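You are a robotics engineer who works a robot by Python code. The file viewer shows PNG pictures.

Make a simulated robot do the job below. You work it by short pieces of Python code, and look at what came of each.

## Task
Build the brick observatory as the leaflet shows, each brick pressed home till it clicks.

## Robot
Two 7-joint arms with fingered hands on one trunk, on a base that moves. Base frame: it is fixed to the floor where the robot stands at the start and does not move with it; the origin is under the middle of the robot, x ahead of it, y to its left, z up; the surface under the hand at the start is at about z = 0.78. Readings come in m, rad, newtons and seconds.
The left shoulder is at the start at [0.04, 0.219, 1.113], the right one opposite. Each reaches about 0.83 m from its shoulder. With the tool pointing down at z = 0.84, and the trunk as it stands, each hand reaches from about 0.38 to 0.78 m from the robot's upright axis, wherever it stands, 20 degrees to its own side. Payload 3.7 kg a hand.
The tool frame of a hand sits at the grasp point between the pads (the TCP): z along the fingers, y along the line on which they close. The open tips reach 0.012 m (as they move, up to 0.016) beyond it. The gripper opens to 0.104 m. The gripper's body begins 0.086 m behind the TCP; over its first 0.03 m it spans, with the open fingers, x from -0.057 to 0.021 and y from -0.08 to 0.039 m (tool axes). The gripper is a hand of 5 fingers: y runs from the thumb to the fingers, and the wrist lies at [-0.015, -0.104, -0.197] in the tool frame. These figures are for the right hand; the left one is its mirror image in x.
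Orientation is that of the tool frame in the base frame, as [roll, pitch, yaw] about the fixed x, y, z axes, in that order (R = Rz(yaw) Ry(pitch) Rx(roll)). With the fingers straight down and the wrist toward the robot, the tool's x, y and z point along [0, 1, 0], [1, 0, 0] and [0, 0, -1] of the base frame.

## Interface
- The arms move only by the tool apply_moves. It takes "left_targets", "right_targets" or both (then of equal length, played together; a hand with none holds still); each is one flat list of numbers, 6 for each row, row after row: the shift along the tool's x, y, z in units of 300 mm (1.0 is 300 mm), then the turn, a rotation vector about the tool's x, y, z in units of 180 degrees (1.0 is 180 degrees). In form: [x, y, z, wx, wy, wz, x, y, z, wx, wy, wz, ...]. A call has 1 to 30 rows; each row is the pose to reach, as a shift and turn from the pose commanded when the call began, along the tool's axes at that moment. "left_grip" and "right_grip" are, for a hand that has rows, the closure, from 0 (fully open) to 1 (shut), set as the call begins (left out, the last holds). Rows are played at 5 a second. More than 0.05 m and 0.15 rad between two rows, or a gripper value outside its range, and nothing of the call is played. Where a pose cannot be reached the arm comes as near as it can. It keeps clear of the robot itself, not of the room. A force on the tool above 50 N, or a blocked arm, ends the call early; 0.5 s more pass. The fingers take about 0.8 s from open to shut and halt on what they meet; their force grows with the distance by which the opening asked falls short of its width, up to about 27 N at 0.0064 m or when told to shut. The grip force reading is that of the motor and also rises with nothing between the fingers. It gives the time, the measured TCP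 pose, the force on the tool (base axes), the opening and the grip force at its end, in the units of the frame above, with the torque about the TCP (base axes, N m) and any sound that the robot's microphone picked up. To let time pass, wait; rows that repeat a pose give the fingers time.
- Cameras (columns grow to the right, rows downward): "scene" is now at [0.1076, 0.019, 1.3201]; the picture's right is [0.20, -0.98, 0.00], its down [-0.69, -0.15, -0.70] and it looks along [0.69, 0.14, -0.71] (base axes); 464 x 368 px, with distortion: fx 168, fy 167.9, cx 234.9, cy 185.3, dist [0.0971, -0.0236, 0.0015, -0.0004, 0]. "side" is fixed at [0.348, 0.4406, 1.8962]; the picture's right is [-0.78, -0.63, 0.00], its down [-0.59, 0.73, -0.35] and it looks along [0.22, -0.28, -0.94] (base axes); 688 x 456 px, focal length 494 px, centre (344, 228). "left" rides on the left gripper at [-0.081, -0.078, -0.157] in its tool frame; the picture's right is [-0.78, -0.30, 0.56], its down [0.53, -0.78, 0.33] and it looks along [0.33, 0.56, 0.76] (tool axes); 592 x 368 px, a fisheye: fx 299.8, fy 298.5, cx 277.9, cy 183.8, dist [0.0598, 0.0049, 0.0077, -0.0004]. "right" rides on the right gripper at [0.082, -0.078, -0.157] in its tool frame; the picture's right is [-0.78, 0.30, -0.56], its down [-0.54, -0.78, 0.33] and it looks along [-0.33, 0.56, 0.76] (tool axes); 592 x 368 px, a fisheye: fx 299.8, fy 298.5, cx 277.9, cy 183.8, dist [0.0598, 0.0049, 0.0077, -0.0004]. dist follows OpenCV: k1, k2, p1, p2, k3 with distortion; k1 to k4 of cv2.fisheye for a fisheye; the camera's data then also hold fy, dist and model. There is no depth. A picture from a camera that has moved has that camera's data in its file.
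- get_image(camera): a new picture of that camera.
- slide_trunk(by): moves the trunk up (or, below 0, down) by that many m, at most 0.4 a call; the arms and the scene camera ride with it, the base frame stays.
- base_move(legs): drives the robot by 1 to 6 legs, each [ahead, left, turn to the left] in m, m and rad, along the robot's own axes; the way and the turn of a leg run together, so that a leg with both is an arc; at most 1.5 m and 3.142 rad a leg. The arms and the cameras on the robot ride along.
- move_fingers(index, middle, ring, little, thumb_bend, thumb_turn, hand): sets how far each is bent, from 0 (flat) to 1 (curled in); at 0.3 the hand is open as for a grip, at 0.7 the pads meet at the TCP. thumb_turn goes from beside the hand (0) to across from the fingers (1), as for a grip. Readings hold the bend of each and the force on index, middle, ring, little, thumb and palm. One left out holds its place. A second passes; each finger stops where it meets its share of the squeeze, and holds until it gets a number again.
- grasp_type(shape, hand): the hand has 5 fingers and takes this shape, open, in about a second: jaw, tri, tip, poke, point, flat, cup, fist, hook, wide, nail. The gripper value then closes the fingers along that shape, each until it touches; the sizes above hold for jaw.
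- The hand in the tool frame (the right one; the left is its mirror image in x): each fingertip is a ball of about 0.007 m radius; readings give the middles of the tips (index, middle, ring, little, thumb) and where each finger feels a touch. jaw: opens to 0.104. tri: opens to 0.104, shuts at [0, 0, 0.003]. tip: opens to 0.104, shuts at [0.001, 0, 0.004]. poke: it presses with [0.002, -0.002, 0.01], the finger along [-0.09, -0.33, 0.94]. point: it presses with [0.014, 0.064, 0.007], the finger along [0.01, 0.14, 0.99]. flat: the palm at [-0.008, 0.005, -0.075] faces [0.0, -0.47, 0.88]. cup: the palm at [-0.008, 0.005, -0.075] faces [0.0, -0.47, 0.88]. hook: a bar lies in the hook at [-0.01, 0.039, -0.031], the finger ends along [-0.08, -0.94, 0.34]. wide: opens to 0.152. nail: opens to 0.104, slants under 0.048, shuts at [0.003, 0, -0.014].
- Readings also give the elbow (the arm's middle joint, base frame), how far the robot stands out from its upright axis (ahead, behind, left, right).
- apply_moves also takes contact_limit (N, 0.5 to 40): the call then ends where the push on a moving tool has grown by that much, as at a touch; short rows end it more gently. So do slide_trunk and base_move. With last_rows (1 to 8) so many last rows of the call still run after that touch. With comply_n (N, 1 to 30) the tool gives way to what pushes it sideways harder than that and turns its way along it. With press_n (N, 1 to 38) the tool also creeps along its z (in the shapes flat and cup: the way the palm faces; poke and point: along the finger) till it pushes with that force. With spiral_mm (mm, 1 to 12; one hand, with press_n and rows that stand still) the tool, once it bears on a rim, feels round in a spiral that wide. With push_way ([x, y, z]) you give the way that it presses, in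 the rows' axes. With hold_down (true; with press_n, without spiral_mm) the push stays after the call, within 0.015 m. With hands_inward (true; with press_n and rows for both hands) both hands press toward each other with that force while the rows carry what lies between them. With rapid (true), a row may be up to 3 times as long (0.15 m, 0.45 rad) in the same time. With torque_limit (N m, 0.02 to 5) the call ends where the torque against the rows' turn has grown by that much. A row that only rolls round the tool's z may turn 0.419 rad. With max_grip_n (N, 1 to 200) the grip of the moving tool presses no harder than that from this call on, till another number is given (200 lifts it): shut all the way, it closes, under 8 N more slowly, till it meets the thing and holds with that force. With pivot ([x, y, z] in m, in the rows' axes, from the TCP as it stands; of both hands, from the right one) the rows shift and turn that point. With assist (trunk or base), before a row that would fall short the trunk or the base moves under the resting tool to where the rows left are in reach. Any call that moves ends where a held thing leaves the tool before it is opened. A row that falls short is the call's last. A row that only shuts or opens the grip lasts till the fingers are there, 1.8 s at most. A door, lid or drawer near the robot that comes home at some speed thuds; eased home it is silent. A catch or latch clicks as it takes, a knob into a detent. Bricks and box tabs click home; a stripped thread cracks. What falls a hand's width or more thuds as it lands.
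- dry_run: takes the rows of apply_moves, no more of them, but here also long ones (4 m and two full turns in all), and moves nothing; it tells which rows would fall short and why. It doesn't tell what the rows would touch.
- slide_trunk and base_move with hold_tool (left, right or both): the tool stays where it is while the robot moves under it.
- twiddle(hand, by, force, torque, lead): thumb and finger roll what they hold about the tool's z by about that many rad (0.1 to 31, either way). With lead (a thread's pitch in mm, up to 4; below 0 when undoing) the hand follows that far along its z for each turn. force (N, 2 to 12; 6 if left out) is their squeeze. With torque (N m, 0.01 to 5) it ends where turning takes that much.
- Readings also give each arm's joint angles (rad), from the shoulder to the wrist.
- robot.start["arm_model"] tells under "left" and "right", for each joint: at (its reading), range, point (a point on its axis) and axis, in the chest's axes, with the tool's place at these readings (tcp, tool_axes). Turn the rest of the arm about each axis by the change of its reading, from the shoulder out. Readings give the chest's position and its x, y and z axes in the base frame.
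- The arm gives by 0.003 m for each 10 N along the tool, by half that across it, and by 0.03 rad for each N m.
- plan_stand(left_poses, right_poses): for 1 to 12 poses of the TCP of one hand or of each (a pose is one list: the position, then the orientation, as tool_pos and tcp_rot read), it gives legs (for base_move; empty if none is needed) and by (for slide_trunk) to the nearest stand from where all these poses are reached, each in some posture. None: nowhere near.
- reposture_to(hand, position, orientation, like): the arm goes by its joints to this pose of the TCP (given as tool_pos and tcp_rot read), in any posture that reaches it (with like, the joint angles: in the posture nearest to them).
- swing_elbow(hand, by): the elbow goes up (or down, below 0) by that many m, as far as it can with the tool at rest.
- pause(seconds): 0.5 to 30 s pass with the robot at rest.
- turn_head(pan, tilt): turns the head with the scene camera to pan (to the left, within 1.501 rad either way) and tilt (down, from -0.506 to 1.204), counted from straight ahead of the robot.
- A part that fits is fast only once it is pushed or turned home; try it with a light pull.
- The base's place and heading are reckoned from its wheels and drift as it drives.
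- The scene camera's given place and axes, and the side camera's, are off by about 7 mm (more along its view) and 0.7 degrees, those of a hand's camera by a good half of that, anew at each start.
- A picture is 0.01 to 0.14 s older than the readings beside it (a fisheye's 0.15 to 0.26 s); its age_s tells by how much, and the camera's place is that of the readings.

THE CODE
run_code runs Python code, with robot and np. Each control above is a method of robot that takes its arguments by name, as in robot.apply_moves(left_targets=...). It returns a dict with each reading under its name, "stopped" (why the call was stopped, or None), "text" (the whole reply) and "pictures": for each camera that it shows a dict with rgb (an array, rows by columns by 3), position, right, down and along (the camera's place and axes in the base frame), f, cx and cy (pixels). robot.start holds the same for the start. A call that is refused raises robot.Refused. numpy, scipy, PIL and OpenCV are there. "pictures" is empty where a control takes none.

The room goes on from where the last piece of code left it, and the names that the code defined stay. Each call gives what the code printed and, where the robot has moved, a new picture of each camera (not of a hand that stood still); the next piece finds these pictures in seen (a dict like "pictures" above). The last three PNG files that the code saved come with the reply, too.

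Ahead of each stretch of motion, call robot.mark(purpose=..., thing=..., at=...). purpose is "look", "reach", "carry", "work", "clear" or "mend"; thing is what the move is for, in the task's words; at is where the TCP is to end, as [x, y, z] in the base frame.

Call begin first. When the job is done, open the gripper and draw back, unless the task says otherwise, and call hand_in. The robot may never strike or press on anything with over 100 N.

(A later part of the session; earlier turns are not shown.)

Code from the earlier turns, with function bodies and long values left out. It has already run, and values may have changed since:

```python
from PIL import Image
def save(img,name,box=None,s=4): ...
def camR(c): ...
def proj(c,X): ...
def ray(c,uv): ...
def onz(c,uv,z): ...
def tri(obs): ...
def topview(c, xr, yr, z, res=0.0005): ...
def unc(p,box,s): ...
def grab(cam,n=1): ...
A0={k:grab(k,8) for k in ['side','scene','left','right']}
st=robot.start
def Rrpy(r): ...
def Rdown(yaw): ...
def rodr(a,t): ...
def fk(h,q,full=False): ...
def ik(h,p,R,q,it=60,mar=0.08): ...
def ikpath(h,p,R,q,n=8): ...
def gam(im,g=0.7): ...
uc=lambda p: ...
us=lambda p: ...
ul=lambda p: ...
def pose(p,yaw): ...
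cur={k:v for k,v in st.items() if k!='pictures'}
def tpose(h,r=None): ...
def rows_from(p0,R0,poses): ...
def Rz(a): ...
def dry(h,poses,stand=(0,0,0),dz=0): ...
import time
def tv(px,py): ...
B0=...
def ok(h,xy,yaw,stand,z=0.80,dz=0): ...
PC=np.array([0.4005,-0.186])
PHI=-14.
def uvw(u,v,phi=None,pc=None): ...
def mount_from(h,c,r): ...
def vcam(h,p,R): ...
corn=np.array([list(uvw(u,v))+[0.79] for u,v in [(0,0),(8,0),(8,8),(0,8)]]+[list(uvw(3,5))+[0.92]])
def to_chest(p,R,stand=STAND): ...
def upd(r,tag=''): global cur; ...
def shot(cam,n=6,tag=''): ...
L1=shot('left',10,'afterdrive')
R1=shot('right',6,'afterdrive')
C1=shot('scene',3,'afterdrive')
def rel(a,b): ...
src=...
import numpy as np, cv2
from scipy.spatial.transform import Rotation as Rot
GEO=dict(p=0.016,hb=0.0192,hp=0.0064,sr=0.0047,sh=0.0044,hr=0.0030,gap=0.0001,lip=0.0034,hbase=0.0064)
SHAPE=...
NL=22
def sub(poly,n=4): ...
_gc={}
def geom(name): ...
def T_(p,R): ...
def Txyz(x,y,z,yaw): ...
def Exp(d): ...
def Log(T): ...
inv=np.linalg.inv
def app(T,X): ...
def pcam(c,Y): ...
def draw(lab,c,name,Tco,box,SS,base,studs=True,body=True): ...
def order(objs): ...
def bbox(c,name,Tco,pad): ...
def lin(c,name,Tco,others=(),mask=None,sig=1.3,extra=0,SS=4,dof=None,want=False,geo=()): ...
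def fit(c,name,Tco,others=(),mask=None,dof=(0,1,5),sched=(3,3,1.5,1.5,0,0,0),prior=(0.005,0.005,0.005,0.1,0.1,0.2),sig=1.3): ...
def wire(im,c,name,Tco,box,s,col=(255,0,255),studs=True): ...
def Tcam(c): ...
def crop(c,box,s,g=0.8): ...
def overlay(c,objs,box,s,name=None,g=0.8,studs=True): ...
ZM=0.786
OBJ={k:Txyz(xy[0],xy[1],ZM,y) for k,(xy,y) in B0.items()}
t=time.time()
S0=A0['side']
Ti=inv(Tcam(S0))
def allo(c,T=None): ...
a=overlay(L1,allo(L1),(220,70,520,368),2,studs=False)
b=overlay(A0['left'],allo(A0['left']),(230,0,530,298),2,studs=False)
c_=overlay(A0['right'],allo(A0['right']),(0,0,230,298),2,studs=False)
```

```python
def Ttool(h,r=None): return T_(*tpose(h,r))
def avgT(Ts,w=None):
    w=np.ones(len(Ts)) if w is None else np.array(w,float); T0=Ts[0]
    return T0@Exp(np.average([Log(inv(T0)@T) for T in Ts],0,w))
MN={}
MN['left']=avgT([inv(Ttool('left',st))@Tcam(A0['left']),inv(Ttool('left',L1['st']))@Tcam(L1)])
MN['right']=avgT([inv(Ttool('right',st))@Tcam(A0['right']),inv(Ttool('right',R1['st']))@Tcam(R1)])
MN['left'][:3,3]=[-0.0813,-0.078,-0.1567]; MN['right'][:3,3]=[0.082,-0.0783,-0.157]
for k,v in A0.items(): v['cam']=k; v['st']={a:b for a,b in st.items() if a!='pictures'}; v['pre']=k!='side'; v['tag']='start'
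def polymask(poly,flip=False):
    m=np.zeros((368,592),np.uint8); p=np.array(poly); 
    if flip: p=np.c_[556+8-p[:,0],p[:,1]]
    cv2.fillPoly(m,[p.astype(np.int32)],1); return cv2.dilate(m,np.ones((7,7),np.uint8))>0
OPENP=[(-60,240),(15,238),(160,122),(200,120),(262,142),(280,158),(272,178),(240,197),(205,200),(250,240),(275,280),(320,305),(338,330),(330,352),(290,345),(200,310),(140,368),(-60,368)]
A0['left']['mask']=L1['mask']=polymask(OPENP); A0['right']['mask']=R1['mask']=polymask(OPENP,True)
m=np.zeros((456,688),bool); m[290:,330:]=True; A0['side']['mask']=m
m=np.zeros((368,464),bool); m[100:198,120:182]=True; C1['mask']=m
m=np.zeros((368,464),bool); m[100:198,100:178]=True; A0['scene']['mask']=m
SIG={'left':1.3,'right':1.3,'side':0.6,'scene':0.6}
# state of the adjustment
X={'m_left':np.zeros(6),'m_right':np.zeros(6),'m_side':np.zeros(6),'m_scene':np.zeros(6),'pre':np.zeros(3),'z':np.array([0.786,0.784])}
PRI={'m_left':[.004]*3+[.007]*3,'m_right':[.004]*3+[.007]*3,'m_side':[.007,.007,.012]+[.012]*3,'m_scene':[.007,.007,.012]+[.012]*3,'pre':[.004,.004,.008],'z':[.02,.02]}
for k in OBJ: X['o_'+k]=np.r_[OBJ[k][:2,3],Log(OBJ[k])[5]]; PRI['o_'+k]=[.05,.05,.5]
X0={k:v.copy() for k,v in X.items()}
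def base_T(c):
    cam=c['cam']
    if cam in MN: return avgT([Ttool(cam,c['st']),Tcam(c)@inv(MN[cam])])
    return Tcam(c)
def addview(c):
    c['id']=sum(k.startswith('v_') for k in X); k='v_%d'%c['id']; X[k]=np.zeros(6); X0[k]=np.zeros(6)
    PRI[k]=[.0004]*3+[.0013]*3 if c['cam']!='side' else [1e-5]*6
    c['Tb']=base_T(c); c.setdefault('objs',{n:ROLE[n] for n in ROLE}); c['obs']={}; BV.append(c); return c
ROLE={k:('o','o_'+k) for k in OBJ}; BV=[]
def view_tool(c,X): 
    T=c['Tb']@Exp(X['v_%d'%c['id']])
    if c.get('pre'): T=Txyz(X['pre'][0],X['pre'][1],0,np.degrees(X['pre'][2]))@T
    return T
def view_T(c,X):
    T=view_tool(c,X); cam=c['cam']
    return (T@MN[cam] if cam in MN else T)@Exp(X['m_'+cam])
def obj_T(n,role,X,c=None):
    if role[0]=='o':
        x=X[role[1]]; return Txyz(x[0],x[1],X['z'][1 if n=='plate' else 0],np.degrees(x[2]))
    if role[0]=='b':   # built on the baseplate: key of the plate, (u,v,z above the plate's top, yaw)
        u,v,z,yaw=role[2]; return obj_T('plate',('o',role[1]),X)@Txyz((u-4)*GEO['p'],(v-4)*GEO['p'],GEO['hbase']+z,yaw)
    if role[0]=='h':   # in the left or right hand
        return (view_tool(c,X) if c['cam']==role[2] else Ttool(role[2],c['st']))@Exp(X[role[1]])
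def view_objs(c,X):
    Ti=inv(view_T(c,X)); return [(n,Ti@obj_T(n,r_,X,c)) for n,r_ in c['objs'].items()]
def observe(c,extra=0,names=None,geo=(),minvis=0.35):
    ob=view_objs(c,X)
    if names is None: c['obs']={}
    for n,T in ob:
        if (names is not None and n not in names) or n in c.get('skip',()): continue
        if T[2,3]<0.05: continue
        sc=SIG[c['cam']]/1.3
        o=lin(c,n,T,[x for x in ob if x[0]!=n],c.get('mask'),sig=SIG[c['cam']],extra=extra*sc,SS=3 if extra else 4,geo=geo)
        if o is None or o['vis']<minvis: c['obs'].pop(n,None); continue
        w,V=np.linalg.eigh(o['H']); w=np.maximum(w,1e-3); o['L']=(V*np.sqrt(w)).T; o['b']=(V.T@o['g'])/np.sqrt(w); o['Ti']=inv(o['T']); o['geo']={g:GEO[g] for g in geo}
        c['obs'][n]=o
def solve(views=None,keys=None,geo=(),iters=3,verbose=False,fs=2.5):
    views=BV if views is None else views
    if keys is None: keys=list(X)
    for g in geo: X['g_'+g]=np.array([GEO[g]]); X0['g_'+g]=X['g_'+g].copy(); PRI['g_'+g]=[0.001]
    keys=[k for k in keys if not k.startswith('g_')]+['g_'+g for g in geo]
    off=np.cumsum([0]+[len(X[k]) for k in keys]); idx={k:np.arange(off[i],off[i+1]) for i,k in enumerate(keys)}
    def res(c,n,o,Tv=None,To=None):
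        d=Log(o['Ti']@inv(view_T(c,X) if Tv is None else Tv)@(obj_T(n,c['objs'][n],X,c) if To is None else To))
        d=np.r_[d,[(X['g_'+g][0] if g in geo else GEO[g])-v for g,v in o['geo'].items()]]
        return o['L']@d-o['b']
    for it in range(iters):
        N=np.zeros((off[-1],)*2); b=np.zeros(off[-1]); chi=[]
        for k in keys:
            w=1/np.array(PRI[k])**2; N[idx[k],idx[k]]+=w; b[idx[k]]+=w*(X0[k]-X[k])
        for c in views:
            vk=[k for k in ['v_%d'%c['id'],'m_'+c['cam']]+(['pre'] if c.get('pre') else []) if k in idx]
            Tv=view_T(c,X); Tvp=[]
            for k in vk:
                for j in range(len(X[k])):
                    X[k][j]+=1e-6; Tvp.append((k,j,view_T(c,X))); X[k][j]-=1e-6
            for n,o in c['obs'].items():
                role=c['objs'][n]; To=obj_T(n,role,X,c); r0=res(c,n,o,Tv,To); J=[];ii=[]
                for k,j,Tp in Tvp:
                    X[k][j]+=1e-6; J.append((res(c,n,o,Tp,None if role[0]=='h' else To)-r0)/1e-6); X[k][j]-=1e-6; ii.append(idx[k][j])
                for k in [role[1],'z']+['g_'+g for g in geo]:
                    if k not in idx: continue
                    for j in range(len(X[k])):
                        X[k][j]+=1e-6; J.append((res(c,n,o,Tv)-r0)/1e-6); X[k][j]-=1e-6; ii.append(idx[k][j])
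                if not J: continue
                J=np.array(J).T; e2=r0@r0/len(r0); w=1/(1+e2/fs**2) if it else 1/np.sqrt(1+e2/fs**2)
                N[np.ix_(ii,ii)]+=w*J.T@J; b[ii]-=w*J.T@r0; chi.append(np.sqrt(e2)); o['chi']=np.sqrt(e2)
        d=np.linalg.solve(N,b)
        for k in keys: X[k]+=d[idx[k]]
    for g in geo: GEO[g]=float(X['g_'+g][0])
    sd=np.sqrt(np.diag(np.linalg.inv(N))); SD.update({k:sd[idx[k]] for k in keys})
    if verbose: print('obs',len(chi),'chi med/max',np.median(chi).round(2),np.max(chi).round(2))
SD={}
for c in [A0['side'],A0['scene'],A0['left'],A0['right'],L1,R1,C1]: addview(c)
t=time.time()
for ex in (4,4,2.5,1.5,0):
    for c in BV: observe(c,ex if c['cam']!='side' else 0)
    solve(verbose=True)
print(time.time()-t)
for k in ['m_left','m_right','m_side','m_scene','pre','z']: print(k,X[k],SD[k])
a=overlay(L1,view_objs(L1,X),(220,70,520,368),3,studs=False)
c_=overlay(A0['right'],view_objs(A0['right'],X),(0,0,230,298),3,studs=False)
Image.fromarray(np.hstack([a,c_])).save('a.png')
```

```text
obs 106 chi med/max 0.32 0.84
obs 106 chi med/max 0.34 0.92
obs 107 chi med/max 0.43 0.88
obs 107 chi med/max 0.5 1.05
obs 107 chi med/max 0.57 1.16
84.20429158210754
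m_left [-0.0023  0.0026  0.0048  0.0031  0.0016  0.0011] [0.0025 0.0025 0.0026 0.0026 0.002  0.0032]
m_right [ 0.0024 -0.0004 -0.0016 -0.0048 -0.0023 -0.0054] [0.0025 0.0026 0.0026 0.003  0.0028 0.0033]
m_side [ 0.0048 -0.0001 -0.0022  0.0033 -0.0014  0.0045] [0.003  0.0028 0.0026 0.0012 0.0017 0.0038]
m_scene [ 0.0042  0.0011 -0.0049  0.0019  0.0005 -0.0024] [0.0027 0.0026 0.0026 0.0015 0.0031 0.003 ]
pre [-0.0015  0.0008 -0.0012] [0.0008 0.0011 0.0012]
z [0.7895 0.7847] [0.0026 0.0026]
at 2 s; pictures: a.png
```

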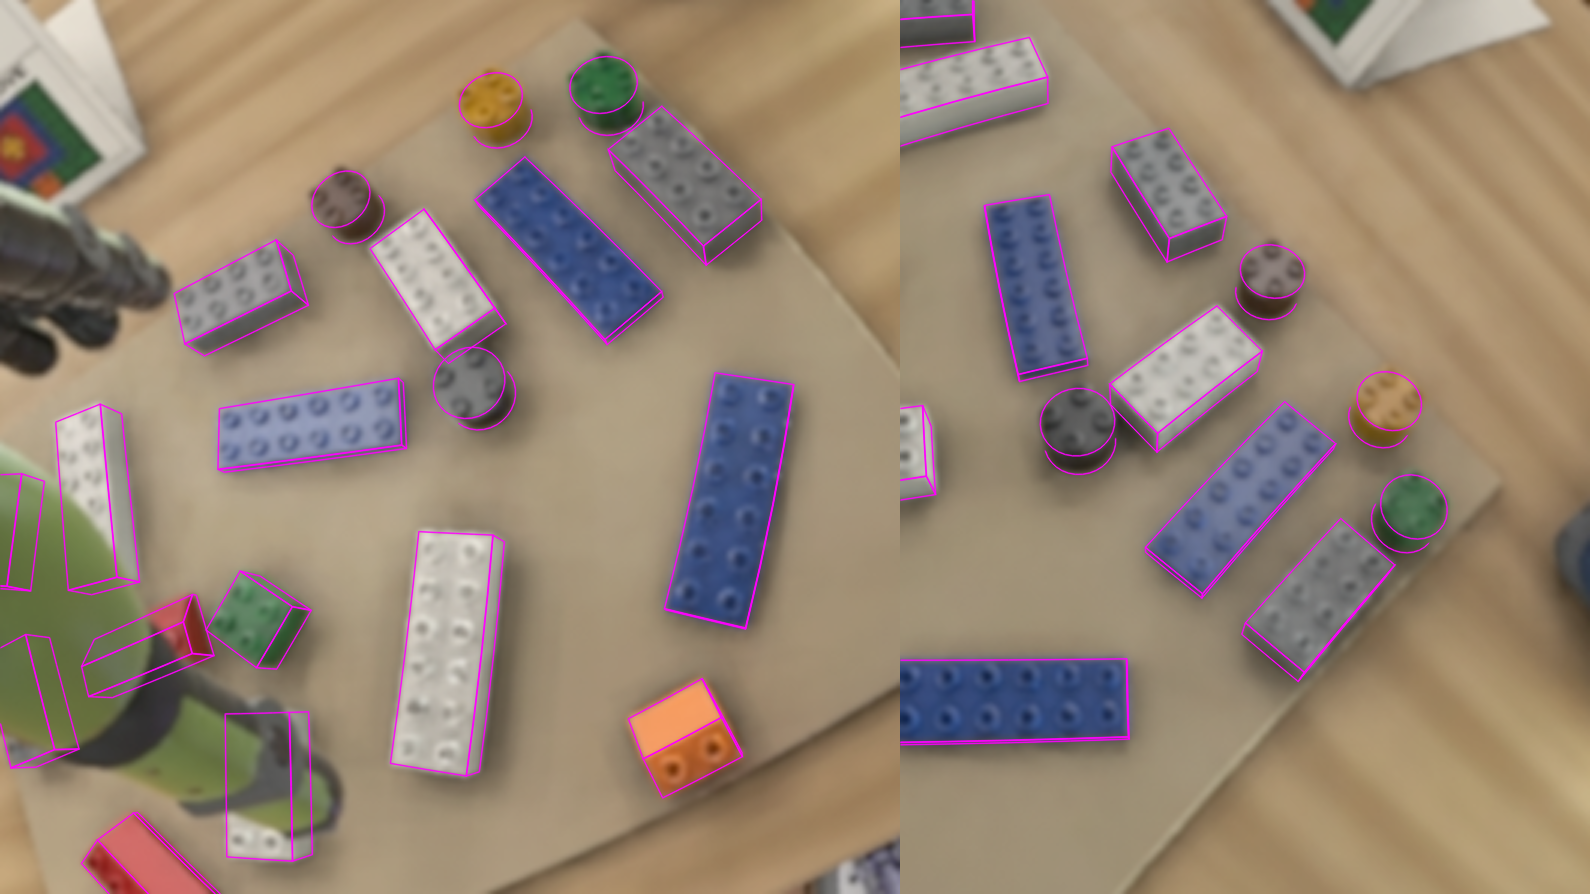

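```python
from scipy.spatial.transform import Slerp
from scipy.ndimage import gaussian_filter1d
def sync():
    for n,r_ in ROLE.items():
        if r_[0]!='h': OBJ[n]=obj_T(n,r_,X)
sync()
def yaw_of(T): return float(np.degrees(np.arctan2(T[1,0],T[0,0])))
def head_of(T): return float(np.degrees(np.arctan2(T[1,1],T[0,1])))
def TD(p,yaw): return T_(p,Rdown(yaw))
def path(Ts,vs=None,w=0.135,sm=0.5,ease=True):
    # Ts: poses from the start on; vs: metres a row on each stretch
    vs=[0.044]*(len(Ts)-1) if vs is None else vs
    Ls=[max(np.linalg.norm(b[:3,3]-a[:3,3])/v,np.linalg.norm(Log(inv(a)@b)[3:])/w,1e-3) for a,b,v in zip(Ts,Ts[1:],vs)]
    s=np.r_[0,np.cumsum(Ls)]; n=max(int(s[-1]*20),8); ss=np.linspace(0,s[-1],n+1)
    Pp=np.stack([np.interp(ss,s,[T[i,3] for T in Ts]) for i in range(3)],1)
    Q=Slerp(s,Rot.from_matrix([T[:3,:3] for T in Ts]))(ss).as_quat()
    for i in range(1,len(Q)):
        if Q[i]@Q[i-1]<0: Q[i]*=-1
    D=np.c_[Pp,Q]
    if len(Ts)>2:
        E=np.r_[2*D[0]-D[:0:-1],D,2*D[-1]-D[-2::-1]]; D=gaussian_filter1d(E,sm*n/s[-1],axis=0,mode='nearest')[n:2*n+1]
    m=1
    while True:
        k=np.arange(m); st_=np.minimum(1,np.minimum(0.45+0.35*k,0.3+0.3*(m-1-k))) if ease and m>1 else np.ones(m)
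        if st_.sum()>=s[-1] and (m>1 or s[-1]<0.3 or not ease): break
        m+=1
    tt=np.cumsum(st_)/st_.sum()*s[-1]
    D=np.stack([np.interp(tt,ss,D[:,i]) for i in range(7)],1)
    return [T_(d[:3],Rot.from_quat(d[3:]).as_matrix()) for d in D]
def rows(T0,Ts): return rows_from(T0[:3,3],T0[:3,:3],[(T[:3,3],T[:3,:3]) for T in Ts])
CMD={'left':base_T(L1),'right':base_T(R1)}
def check(h,Ts):
    if len(Ts)>30: Ts=Ts[1::2]+[Ts[-1]]
    return robot.dry_run(**{h+'_targets':rows(CMD[h],Ts)})['text'].split('\n')[0]
def brief(r,h='left'):
    T=Ttool(h,r); tilt=np.degrees(np.arccos(np.clip(-T[2,2],-1,1)))
    print('t',r['time'],'stop',r['stopped'],'p',T[:3,3],'head %.1f tilt %.1f'%(head_of(T),tilt),'F',r[h+'_wrist_force'],'M',r[h+'_torque'],'w',r[h+'_grip_width'],'gf',r[h+'_grip_force'],'ff',r[h+'_finger forces'])
    known=set(cur0keys)
    for ln in r['text'].split('\n'):
        if ln.split(':')[0] not in known: print('   >',ln)
cur0keys=list(st.keys())
def play(Ts,h='left',grip=None,other=None,tag='',**kw):
    a={h+'_targets':rows(CMD[h],Ts)}
    if grip is not None: a[h+'_grip']=float(grip)
    o='right' if h=='left' else 'left'
    if other is not None: a[o+'_targets']=rows(CMD[o],other)
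    r=upd(robot.apply_moves(**a,**kw),tag)
    for hh,TT in ((h,Ts),(o,other)):
        if TT is None: continue
        Tm=Ttool(hh); d=Log(inv(TT[-1])@Tm)
        free=r['stopped'] is None and 'press_n' not in kw and np.linalg.norm(d[:3])<0.004 and np.linalg.norm(d[3:])<0.02
        loaded=np.linalg.norm(r[hh+'_wrist_force'])>3
        CMD[hh]=(TT[-1] if loaded else avgT([TT[-1],Tm],[0.6,0.4])) if free else Tm
    brief(r,h); return r
for n in OBJ: print(n,OBJ[n][:3,3],round(yaw_of(OBJ[n]),1))
robot.mark(purpose='reach',thing='brown round brick',at=[float(x) for x in OBJ['brown'][:3,3]+[0,0,0.012]])
r=upd(robot.grasp_type(shape='tri',hand='left')); brief(r); print(r['left_fingertips'],r['left_bend'])
RP=T_([0.43,-0.40,0.915],Rdown(12)@Rot.from_euler('xy',[-3,27],degrees=True).as_matrix())
c=vcam('right',RP[:3,3],RP[:3,:3]); print(c['position'],proj(c,corn).round().tolist(),check('right',path([CMD['right'],RP])))
for y in (-60,-75,-90,-105): print(y,check('left',path([CMD['left'],TD(OBJ['brown'][:3,3]+[0,0,0.1],y),TD(OBJ['brown'][:3,3]+[0,0,0.01],y)])))
```

```text
greyFL [0.7541 0.354  0.7895] -41.0
w6F [0.7261 0.2937 0.7895] -26.6
greyM [0.7514 0.1649 0.7895] 67.2
greyL [0.6617 0.389  0.7895] -14.2
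red1 [0.6429 0.3132 0.7895] 73.1
red2 [0.5451 0.3732 0.7895] 17.7
gsq [0.6132 0.2547 0.7895] 19.7
w4N [0.5503 0.2942 0.7895] -34.6
w6N [0.5456 0.1936 0.7895] -45.7
blue1 [0.6721 0.1816 0.7895] 52.5
blue2 [0.6445 0.0375 0.7895] -6.2
blue3 [0.5148 0.0696 0.7895] -56.6
w4F [0.6743 0.091  0.7895] -11.4
black [0.6237 0.1127 0.7895] -3.3
brown [0.7424 0.092  0.7895] -5.5
yellow [0.7189 0.0067 0.7895] -8.4
ground [ 0.6789 -0.0309  0.7895] -9.7
greyR [ 0.62   -0.0168  0.7895] -8.8
orange [0.4603 0.1445 0.7895] 77.3
plate [ 0.3994 -0.1897  0.7847] -104.7
t 2.7 stop None p [0.5567 0.1721 1.013 ] head -13.8 tilt 0.1 F [0.0, -0.2, -0.4] M [0.01, -0.03, -0.02] w 0.1022 gf 0.1 ff [0.0, 0.0, 0.0, 0.1, 0.0, 0.0]
[[-0.0081, 0.0574, 0.0026], [0.0087, 0.0591, 0.0043], [0.0252, -0.0078, -0.0506], [0.037, -0.0091, -0.0556], [0.0001, -0.0588, 0.002]] [0.31, 0.3, 0.92, 0.92, 0.3, 0.97]
[ 0.3446 -0.4142  1.088 ] [[22.0, 204.0], [66.0, 284.0], [160.0, 213.0], [106.0, 150.0], [47.0, 111.0]] right hand would fall short: row 8, 9 (row 8: joint 7 at its end (1 is at the shoulder); short by 0.018 m and 0.052 rad; another posture of the arm reaches the last pose; with assist the robot looks for a place from which the rows are in reach)
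-60 every row is in reach
-75 every row is in reach
-90 every row is in reach
-105 every row is in reach
at 3 s; pictures: scene, side
```

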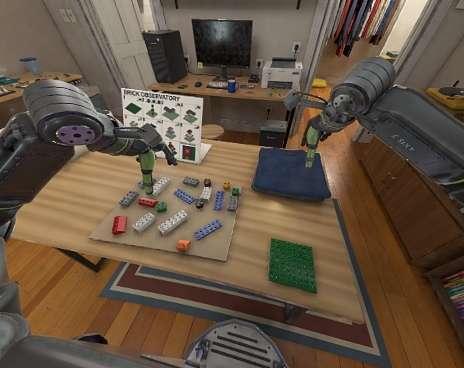

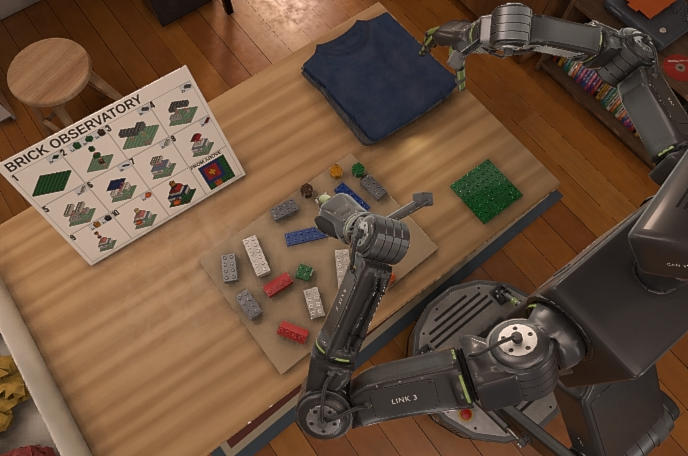

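```python
def pad(Ts,n): return Ts+[Ts[-1]]*(n-len(Ts))
def clo(w): return float(np.clip(1-w/0.1035,0,1))
RP=T_([0.43,-0.395,0.915],Rdown(4)@Rot.from_euler('xy',[0,27],degrees=True).as_matrix())
c=vcam('right',RP[:3,3],RP[:3,:3]); pr=path([CMD['right'],RP],[0.04]); print(c['position'],proj(c,corn).round().tolist(),check('right',pr))
pl_=path([CMD['left'],TD(OBJ['brown'][:3,3]+[0,0,0.07],-58)],[0.04]); print(len(pl_),len(pr),check('left',pl_))
assert check('right',pr).startswith('every')
n=max(len(pl_),len(pr))
r=play(pad(pl_,n),grip=clo(0.046),other=pad(pr,n),tag='hover brown'); brief(r,'right'); print(r['left_fingertips'],r['left_bend'],r['chest position'])
print(Log(inv(pl_[-1])@Ttool('left')))
L2=shot('left',8,'hover brown'); R2=shot('right',8,'park')
save(gam(L2['rgb'],0.8),'a.png',(100,40,500,368),3)
```

```text
[ 0.3517 -0.3986  1.0919] [[14.0, 227.0], [71.0, 305.0], [156.0, 220.0], [92.0, 160.0], [28.0, 132.0]] every row is in reach
9 9 every row is in reach
t 5.9 stop None p [0.7428 0.0929 0.8627] head -57.9 tilt 0.2 F [-0.2, -0.4, -0.2] M [0.0, 0.01, 0.01] w 0.0457 gf 0.1 ff [0.1, 0.0, 0.0, 0.0, 0.1, 0.0]
   > left joints allow a turn about the tool's z of: [0.873, -2.793]
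   > right joints allow a turn about the tool's z of: [6.109, 0.0]
t 5.9 stop None p [ 0.4276 -0.3964  0.9158] head 4.0 tilt 27.2 F [0.4, -0.6, 0.2] M [0.04, 0.02, -0.02] w 0.1038 gf 0.2 ff [0.1, 0.1, 0.0, 0.0, 0.0, 0.0]
   > left joints allow a turn about the tool's z of: [0.873, -2.793]
   > right joints allow a turn about the tool's z of: [6.109, 0.0]
[[-0.0085, 0.0303, 0.0041], [0.0096, 0.0297, 0.0036], [0.0257, -0.0065, -0.0545], [0.0368, -0.0079, -0.0607], [0.0004, -0.0314, 0.0035]] [0.52, 0.53, 0.95, 0.96, 0.52, 1.0] [0.0976, -0.0027, 1.1094]
[ 0.0008 -0.0005 -0.0032  0.0036  0.001  -0.0015]
at 6 s; pictures: scene, right, left, side, a.png
```

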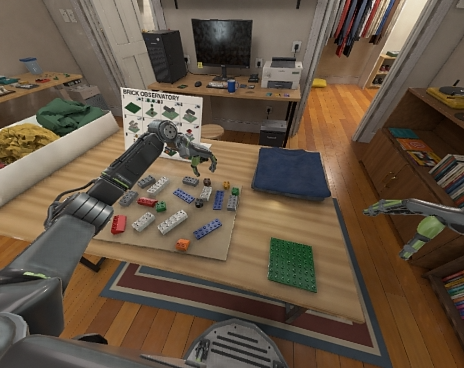

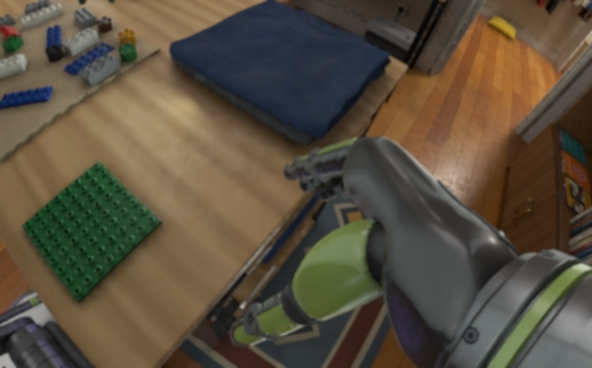

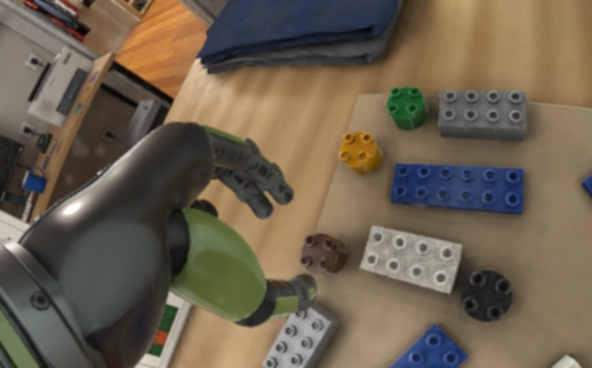

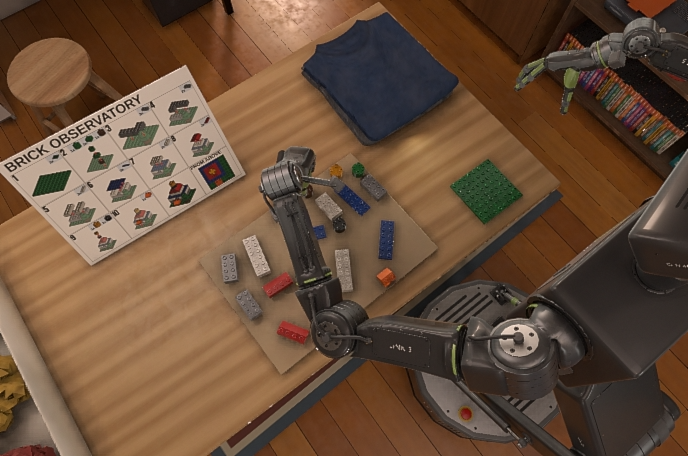

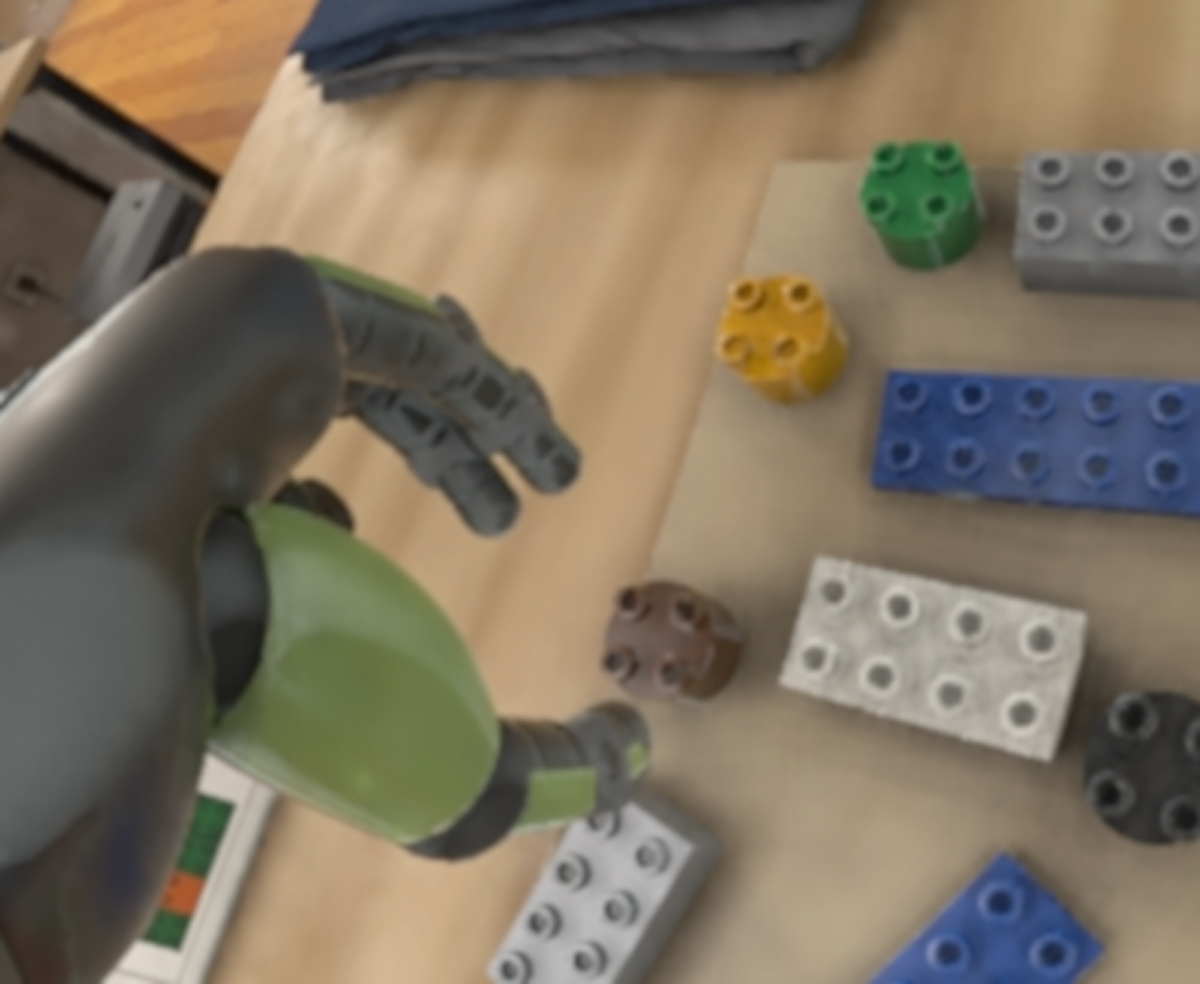

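```python
def balls(tips,h='left'):
    tips=np.array(tips,float); sx=1 if h=='left' else -1; out=[]
    def chain(pts,rs):
        for a,b,ra,rb in zip(pts,pts[1:],rs,rs[1:]):
            for t in np.linspace(0,1,7): out.append(np.r_[np.array(a)*(1-t)+np.array(b)*t,ra*(1-t)+rb*t])
    for i in (0,1):
        x,y,z=tips[i]; b=np.clip((0.059-y)/0.05,0,1.1)
        chain([(x-sx*0.002*(1-2*i),0.030,-0.075),(x,0.047-0.014*b,-0.036-0.004*b+z*0.5),(x,y-0.003+0.012*b,z-0.018+0.002*b),(x,y,z)],[0.011,0.0095,0.008,0.0072])
    x,y,z=tips[4]; b=np.clip((0.059+y)/0.05,0,1.1)
    chain([(0,-0.028,-0.10),(0,-0.037+0.004*b,-0.072),(0,-0.050+0.018*b,-0.040),(x,y+0.003-0.012*b,z-0.018),(x,y,z)],[0.016,0.018,0.012,0.009,0.0078])
    for i in (2,3):
        x,y,z=tips[i]
        if z<-0.035: chain([(x,0.03,-0.075),(x,0.022,-0.036-0.008*(i-2)),(x,y,z)],[0.01,0.009,0.007])
        else: chain([(x,0.03,-0.075),(x,y+0.004,z-0.035),(x,y,z)],[0.01,0.009,0.007])
    return np.array(out)
STATP=[(-60,240),(15,238),(160,122),(200,120),(214,140),(214,170),(190,210),(172,290),(140,368),(-60,368)]
def handmask(c,h=None,Tct=None,grow=3):
    own=h is None; h=h or c['cam']
    m=polymask(STATP,h=='right').astype(np.uint8) if own else np.zeros(c['rgb'].shape[:2],np.uint8)
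    Bl=balls(c['st'][h+'_fingertips'],h)
    if not own:
        sx=1 if h=='left' else -1
        Bl=np.r_[Bl,[[sx*x,y,z,r_] for x,y,z,r_ in [(0,0.01,-0.09,.028),(0.03,0.01,-0.09,.028),(0.015,-0.02,-0.115,.038),(0.015,-0.05,-0.14,.04),(0.015,-0.08,-0.17,.045),(0.015,-0.104,-0.197,.055),(-0.081,-0.078,-0.165,.028),(-0.05,-0.085,-0.175,.015)]]]
    Tct=inv(MN[h]@Exp(X['m_'+h])) if own else Tct
    Y=app(Tct,Bl[:,:3]); U=pcam(c,Y)
    for u,y,b in zip(U,Y,Bl):
        cv2.circle(m,(int(round(u[0]*16)),int(round(u[1]*16))),int((1.04*c['f']*b[3]/np.linalg.norm(y)+grow)*16),1,-1,8,4)
    return m>0
L2['mask']=handmask(L2); R2['mask']=handmask(R2)
addview(L2); addview(R2)
for ex in (4,2,0):
    for c in (L2,R2): observe(c,ex)
    solve(verbose=True)
G_=('hb','hp','sh','sr','hr','gap','hbase')
for rep in range(2):
    for c in (L1,L2,R2,A0['right']): observe(c,0,geo=G_)
    solve(geo=G_,verbose=True); print({g:(round(GEO[g]*1e3,2),round(SD['g_'+g][0]*1e3,2)) for g in G_})
for k in ['m_left','m_right','z','o_brown','o_plate']: print(k,X[k],SD[k])
def showmask(im,c,box,s):
    mk=cv2.resize(c['mask'][box[1]:box[3],box[0]:box[2]].astype(np.uint8),None,fx=s,fy=s,interpolation=cv2.INTER_NEAREST)
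    cs,_=cv2.findContours(mk,cv2.RETR_LIST,cv2.CHAIN_APPROX_NONE); cv2.drawContours(im,cs,-1,(0,255,255),1)
box=(160,75,530,345); im=overlay(L2,view_objs(L2,X),box,4); showmask(im,L2,box,4)
Tct=inv(MN['left']@Exp(X['m_left']))
for tp in np.array(cur['left_fingertips'])[[0,1,4]]:
    y=app(Tct,tp); u=(pcam(L2,y)-box[:2]+0.5)*4-0.5; cv2.circle(im,(int(u[0]),int(u[1])),int(4*300*0.007/np.linalg.norm(y)),(255,255,0),1)
Image.fromarray(im).save('a.png')
```

```text
obs 135 chi med/max 0.53 1.2
obs 135 chi med/max 0.53 1.24
obs 135 chi med/max 0.6 1.35
obs 135 chi med/max 0.58 1.69
{'hb': (19.03, np.float64(0.13)), 'hp': (6.23, np.float64(0.17)), 'sh': (4.48, np.float64(0.13)), 'sr': (4.55, np.float64(0.05)), 'hr': (2.95, np.float64(0.06)), 'gap': (0.23, np.float64(0.04)), 'hbase': (5.39, np.float64(0.3))}
obs 135 chi med/max 0.58 2.13
{'hb': (18.83, np.float64(0.12)), 'hp': (6.06, np.float64(0.16)), 'sh': (4.62, np.float64(0.12)), 'sr': (4.45, np.float64(0.05)), 'hr': (2.97, np.float64(0.06)), 'gap': (0.29, np.float64(0.04)), 'hbase': (4.65, np.float64(0.25))}
m_left [-0.0045  0.0008  0.0073  0.0022 -0.0012 -0.0024] [0.0011 0.0009 0.0015 0.0018 0.0014 0.0022]
m_right [ 0.0021 -0.0064 -0.0014 -0.0048 -0.0023 -0.0081] [0.0012 0.0013 0.0012 0.0015 0.002  0.0024]
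z [0.7904 0.7843] [0.0016 0.0016]
o_brown [ 0.7473  0.0942 -0.0934] [0.0009 0.0008 0.0094]
o_plate [ 0.4061 -0.1895 -1.8219] [0.0007 0.0008 0.0028]
at 6 s; pictures: a.png
```

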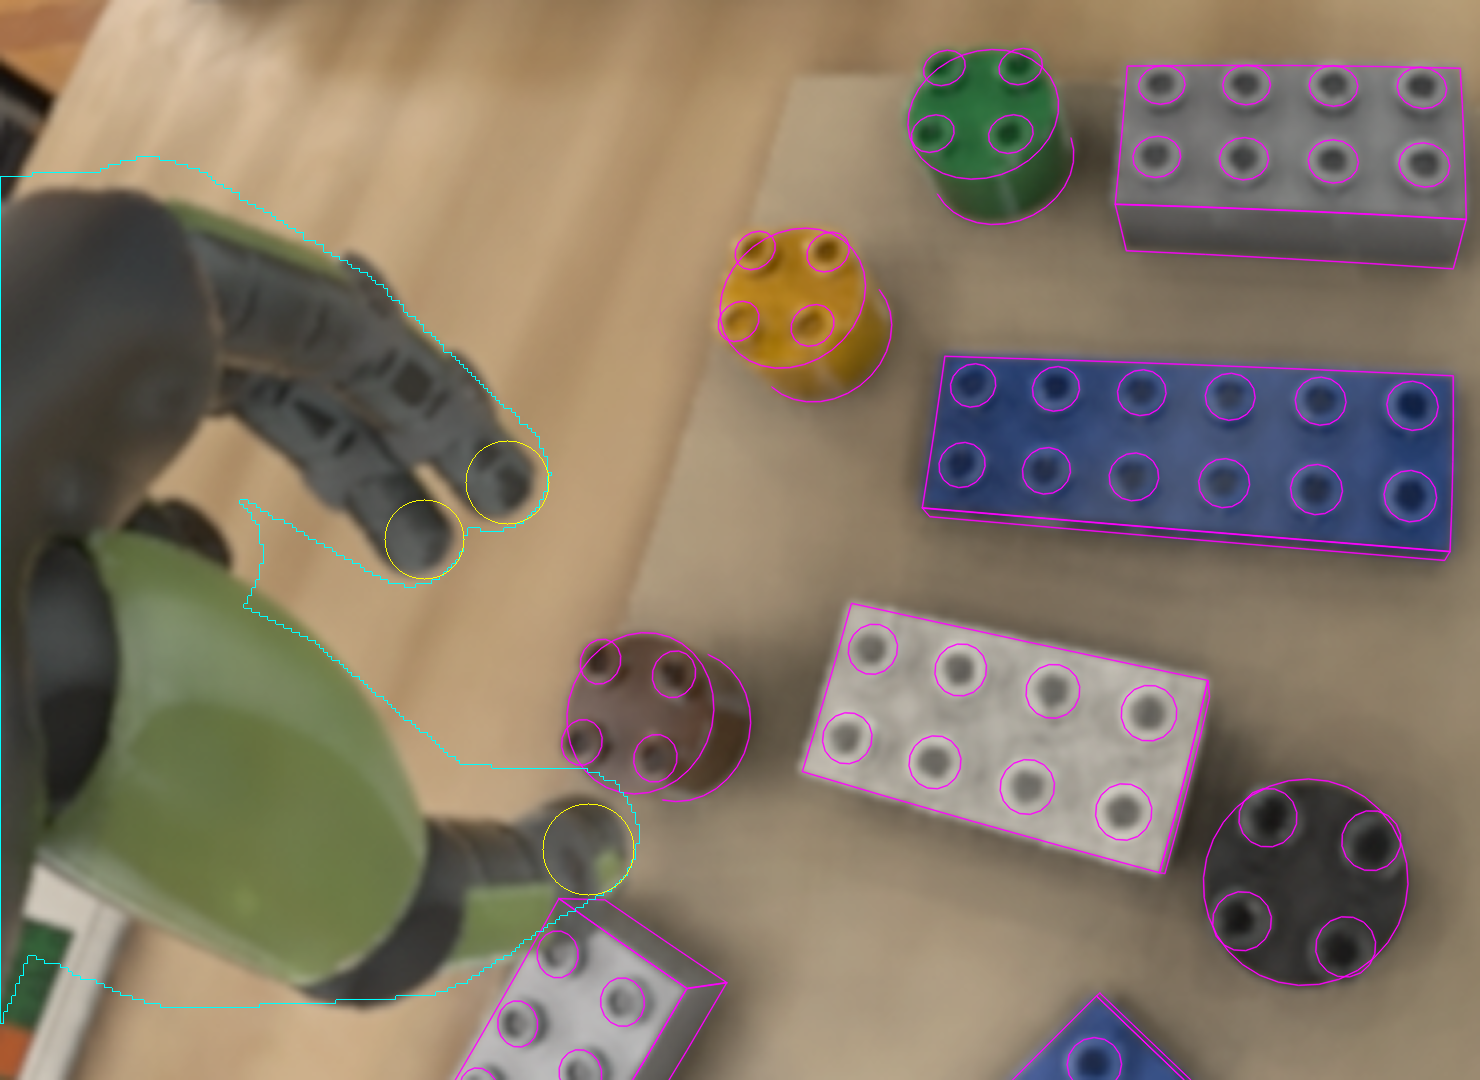

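```python
GEO.update(hb=0.0192,hp=0.0064,sh=0.0045,sr=0.0045,hr=0.003,gap=0.00025); 
TIPOBS=[(L2,np.array(cur['left_fingertips'])[i],unc(u,(160,75),4)) for i,u in ((0,(497,478)),(1,(413,533)),(4,(585,842)))]
ZOBS=[]
def extra_terms():
    out=[]
    for c,tp,u in TIPOBS: out.append((['m_'+c['cam']],lambda c=c,tp=tp,u=u:(pcam(c,app(inv(MN[c['cam']]@Exp(X['m_'+c['cam']])),tp))-u)/1.5))
    return out+ZOBS
import inspect
def solve(views=None,keys=None,geo=(),iters=3,verbose=False,fs=2.5):
    views=BV if views is None else views
    if keys is None: keys=list(X)
    for g in geo: X['g_'+g]=np.array([GEO[g]]); X0['g_'+g]=X['g_'+g].copy(); PRI['g_'+g]=[0.001]
    keys=[k for k in keys if not k.startswith('g_')]+['g_'+g for g in geo]
    off=np.cumsum([0]+[len(X[k]) for k in keys]); idx={k:np.arange(off[i],off[i+1]) for i,k in enumerate(keys)}
    def res(c,n,o,Tv=None,To=None):
        d=Log(o['Ti']@inv(view_T(c,X) if Tv is None else Tv)@(obj_T(n,c['objs'][n],X,c) if To is None else To))
        d=np.r_[d,[(X['g_'+g][0] if g in geo else GEO[g])-v for g,v in o['geo'].items()]]
        return o['L']@d-o['b']
    for it in range(iters):
        N=np.zeros((off[-1],)*2); b=np.zeros(off[-1]); chi=[]
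        for k in keys:
            w=1/np.array(PRI[k])**2; N[idx[k],idx[k]]+=w; b[idx[k]]+=w*(X0[k]-X[k])
        for ks,fn in extra_terms():
            r0=np.atleast_1d(fn()); J=[];ii=[]
            for k in ks:
                if k not in idx: continue
                for j in range(len(X[k])):
                    X[k][j]+=1e-6; J.append((np.atleast_1d(fn())-r0)/1e-6); X[k][j]-=1e-6; ii.append(idx[k][j])
            if J: J=np.array(J).T; N[np.ix_(ii,ii)]+=J.T@J; b[ii]-=J.T@r0
        for c in views:
            vk=[k for k in ['v_%d'%c['id'],'m_'+c['cam']]+(['pre'] if c.get('pre') else []) if k in idx]
            Tv=view_T(c,X); Tvp=[]
            for k in vk:
                for j in range(len(X[k])):
                    X[k][j]+=1e-6; Tvp.append((k,j,view_T(c,X))); X[k][j]-=1e-6
            for n,o in c['obs'].items():
                role=c['objs'][n]; To=obj_T(n,role,X,c); r0=res(c,n,o,Tv,To); J=[];ii=[]
                for k,j,Tp in Tvp:
                    X[k][j]+=1e-6; J.append((res(c,n,o,Tp,None if role[0]=='h' else To)-r0)/1e-6); X[k][j]-=1e-6; ii.append(idx[k][j])
                for k in [role[1],'z']+['g_'+g for g in geo]:
                    if k not in idx: continue
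                    for j in range(len(X[k])):
                        X[k][j]+=1e-6; J.append((res(c,n,o,Tv)-r0)/1e-6); X[k][j]-=1e-6; ii.append(idx[k][j])
                if not J: continue
                J=np.array(J).T; e2=r0@r0/len(r0); w=1/(1+e2/fs**2) if it else 1/np.sqrt(1+e2/fs**2)
                N[np.ix_(ii,ii)]+=w*J.T@J; b[ii]-=w*J.T@r0; chi.append(np.sqrt(e2)); o['chi']=np.sqrt(e2)
        d=np.linalg.solve(N,b)
        for k in keys: X[k]+=d[idx[k]]
    for g in geo: GEO[g]=float(X['g_'+g][0])
    sd=np.sqrt(np.diag(np.linalg.inv(N))); SD.update({k:sd[idx[k]] for k in keys})
    if verbose: print('obs',len(chi),'chi med/max',np.median(chi).round(2),np.max(chi).round(2))
for rep in range(2):
    for c in BV:
        if rep==0 or c in (): pass
        observe(c,0,geo=('hbase',) )
    solve(geo=('hbase',),verbose=True); print(GEO['hbase'])
sync()
for k in ['m_left','m_right','z','o_brown','o_plate','v_%d'%L2['id']]: print(k,X[k],SD[k])
CMD['left']=view_tool(L2,X); print(CMD['left'][:3,3])
GZ=0.0185
tgt=TD(OBJ['brown'][:3,3]+[0,0,GZ],-58)
r=play(path([CMD['left'],tgt],[0.022]),tag='down brown'); print(Log(inv(tgt)@Ttool('left')),r['chest position'])
L3=shot('left',8,'at brown'); L3['mask']=handmask(L3); addview(L3)
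box=(200,100,480,330); overlay(L3,view_objs(L3,X),box,4,'a.png');
```

```text
obs 135 chi med/max 0.5 1.04
0.004788434812405928
obs 135 chi med/max 0.51 1.0
0.004843482565296114
m_left [-0.0035  0.0016  0.0072  0.0024 -0.0015 -0.0027] [0.0005 0.0006 0.0013 0.0017 0.0013 0.0019]
m_right [ 0.0027 -0.0053 -0.0014 -0.0044 -0.0039 -0.0084] [0.0011 0.0009 0.001  0.0014 0.0018 0.0022]
z [0.7899 0.7832] [0.0012 0.0012]
o_brown [ 0.7465  0.0945 -0.0979] [0.0007 0.0005 0.0087]
o_plate [ 0.4055 -0.19   -1.8212] [0.0006 0.0007 0.0025]
v_7 [-0.0005  0.0001  0.0002 -0.0001 -0.0003  0.0007] [0.0003 0.0003 0.0003 0.0011 0.001  0.0009]
[0.7429 0.093  0.862 ]
t 7.3 stop None p [0.7443 0.096  0.8078] head -57.9 tilt 0.2 F [0.3, 0.5, 0.1] M [-0.01, 0.01, 0.0] w 0.0457 gf 0.1 ff [0.1, 0.0, 0.0, 0.0, 0.0, 0.0]
   > left joints allow a turn about the tool's z of: [0.698, -2.793]
[-0.0011 -0.0024  0.0006  0.0036  0.001  -0.0015] [0.0976, -0.0027, 1.1094]
at 7 s; pictures: scene, left, side, a.png
```

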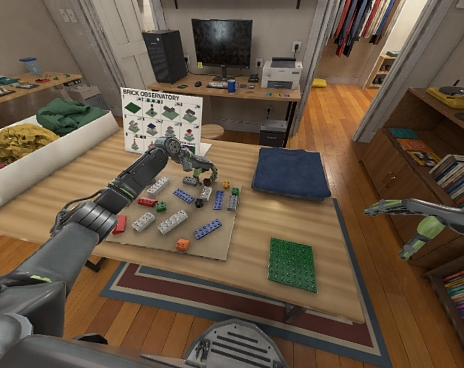

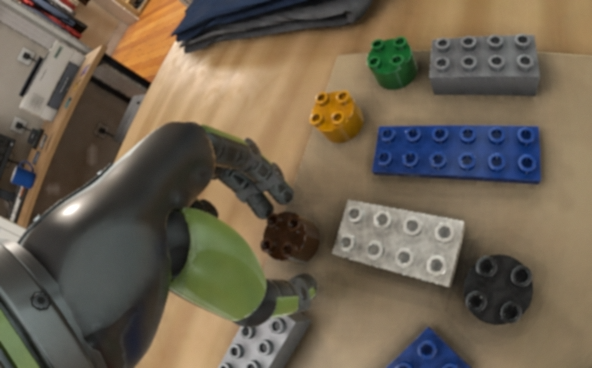

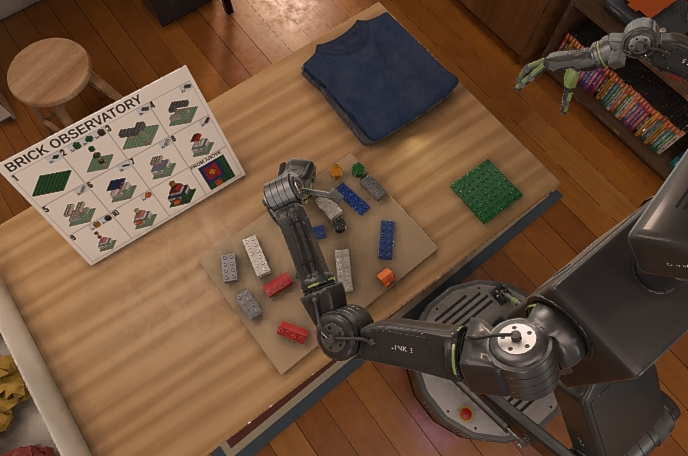

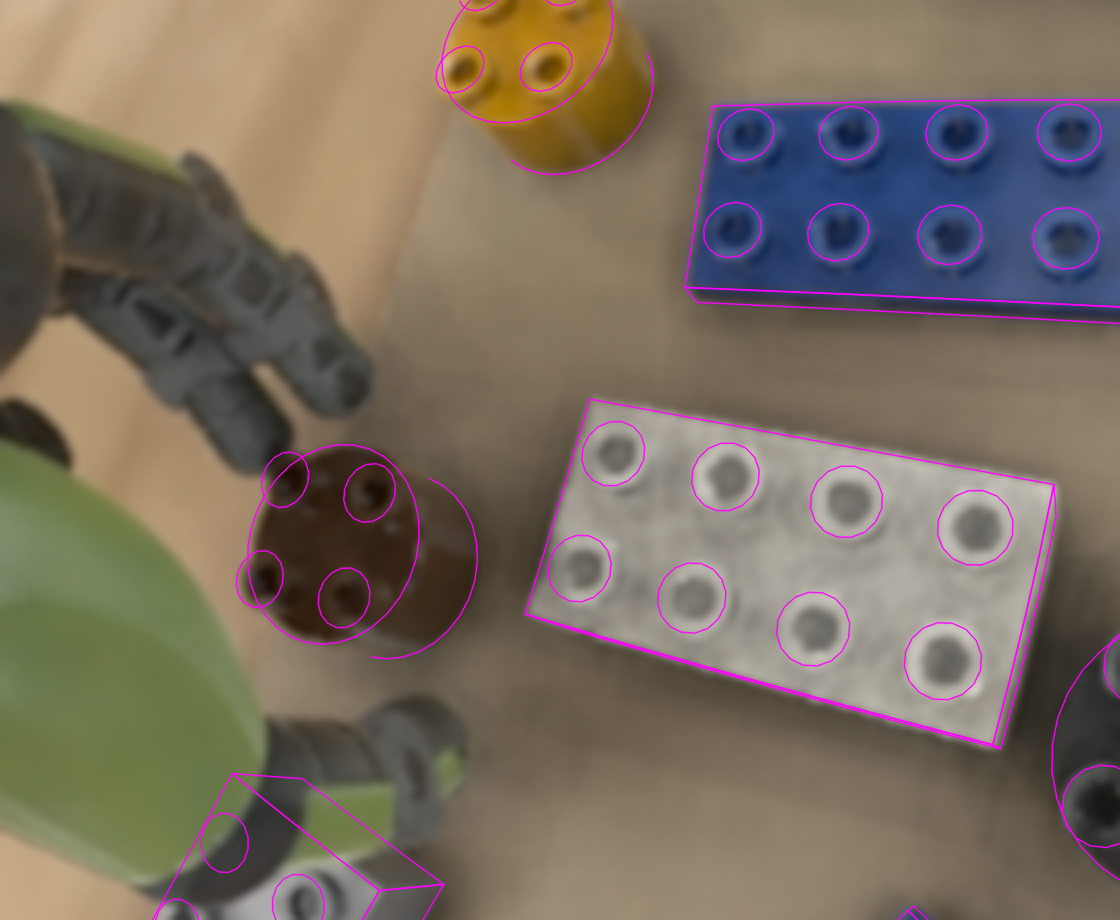

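```python
def locview(c,keys=(),sched=(1.5,0,0),names=None):
    for ex in sched:
        observe(c,ex,names); solve([c],['v_%d'%c['id']]+list(keys),iters=2)
locview(L3); solve()
sync()
print(X['m_left'],X['z'],X['v_%d'%L3['id']])
Tt=view_tool(L3,X); print('tool',Tt[:3,3],'vs target',Log(inv(tgt)@Tt)); print('brick in tool',(inv(Tt)@OBJ['brown'])[:3,3])
CMD['left']=Tt
tgt=TD(OBJ['brown'][:3,3]+[0,0,GZ],-58)
r=play([tgt],grip=1.0,tag='grip brown'); print(r['left_fingertips'],Log(inv(tgt)@Ttool('left')))
L4=shot('left',10,'grip brown'); L4['mask']=handmask(L4); addview(L4)
box=(220,150,400,320); overlay(L4,view_objs(L4,X),box,6,'a.png',g=0.6);
```

```text
[-0.0036  0.0015  0.0071  0.0018 -0.0011 -0.0027] [0.7897 0.783 ] [ 0.0001 -0.     -0.0007  0.0007 -0.0006 -0.0009]
tool [0.7446 0.0961 0.808 ] vs target [-0.0008 -0.0023  0.0004  0.0041 -0.0001 -0.0008]
brick in tool [0.0006 0.0024 0.0183]
t 8.0 stop None p [0.7474 0.0934 0.8084] head -58.1 tilt 0.4 F [-0.2, 0.1, -0.5] M [-0.02, 0.02, 0.0] w 0.0334 gf 0.1 ff [0.1, 0.0, 0.0, 0.0, 0.0, 0.1]
   > left joints allow a turn about the tool's z of: [0.698, -2.618]
[[-0.0099, 0.0228, 0.0044], [0.0085, 0.0223, 0.004], [0.0257, -0.0065, -0.0545], [0.0368, -0.0079, -0.0607], [0.0002, -0.0243, 0.0041]] [ 0.0003  0.0014 -0.0002 -0.0056  0.004   0.0015]
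at 8 s; pictures: scene, left, side, a.png
```

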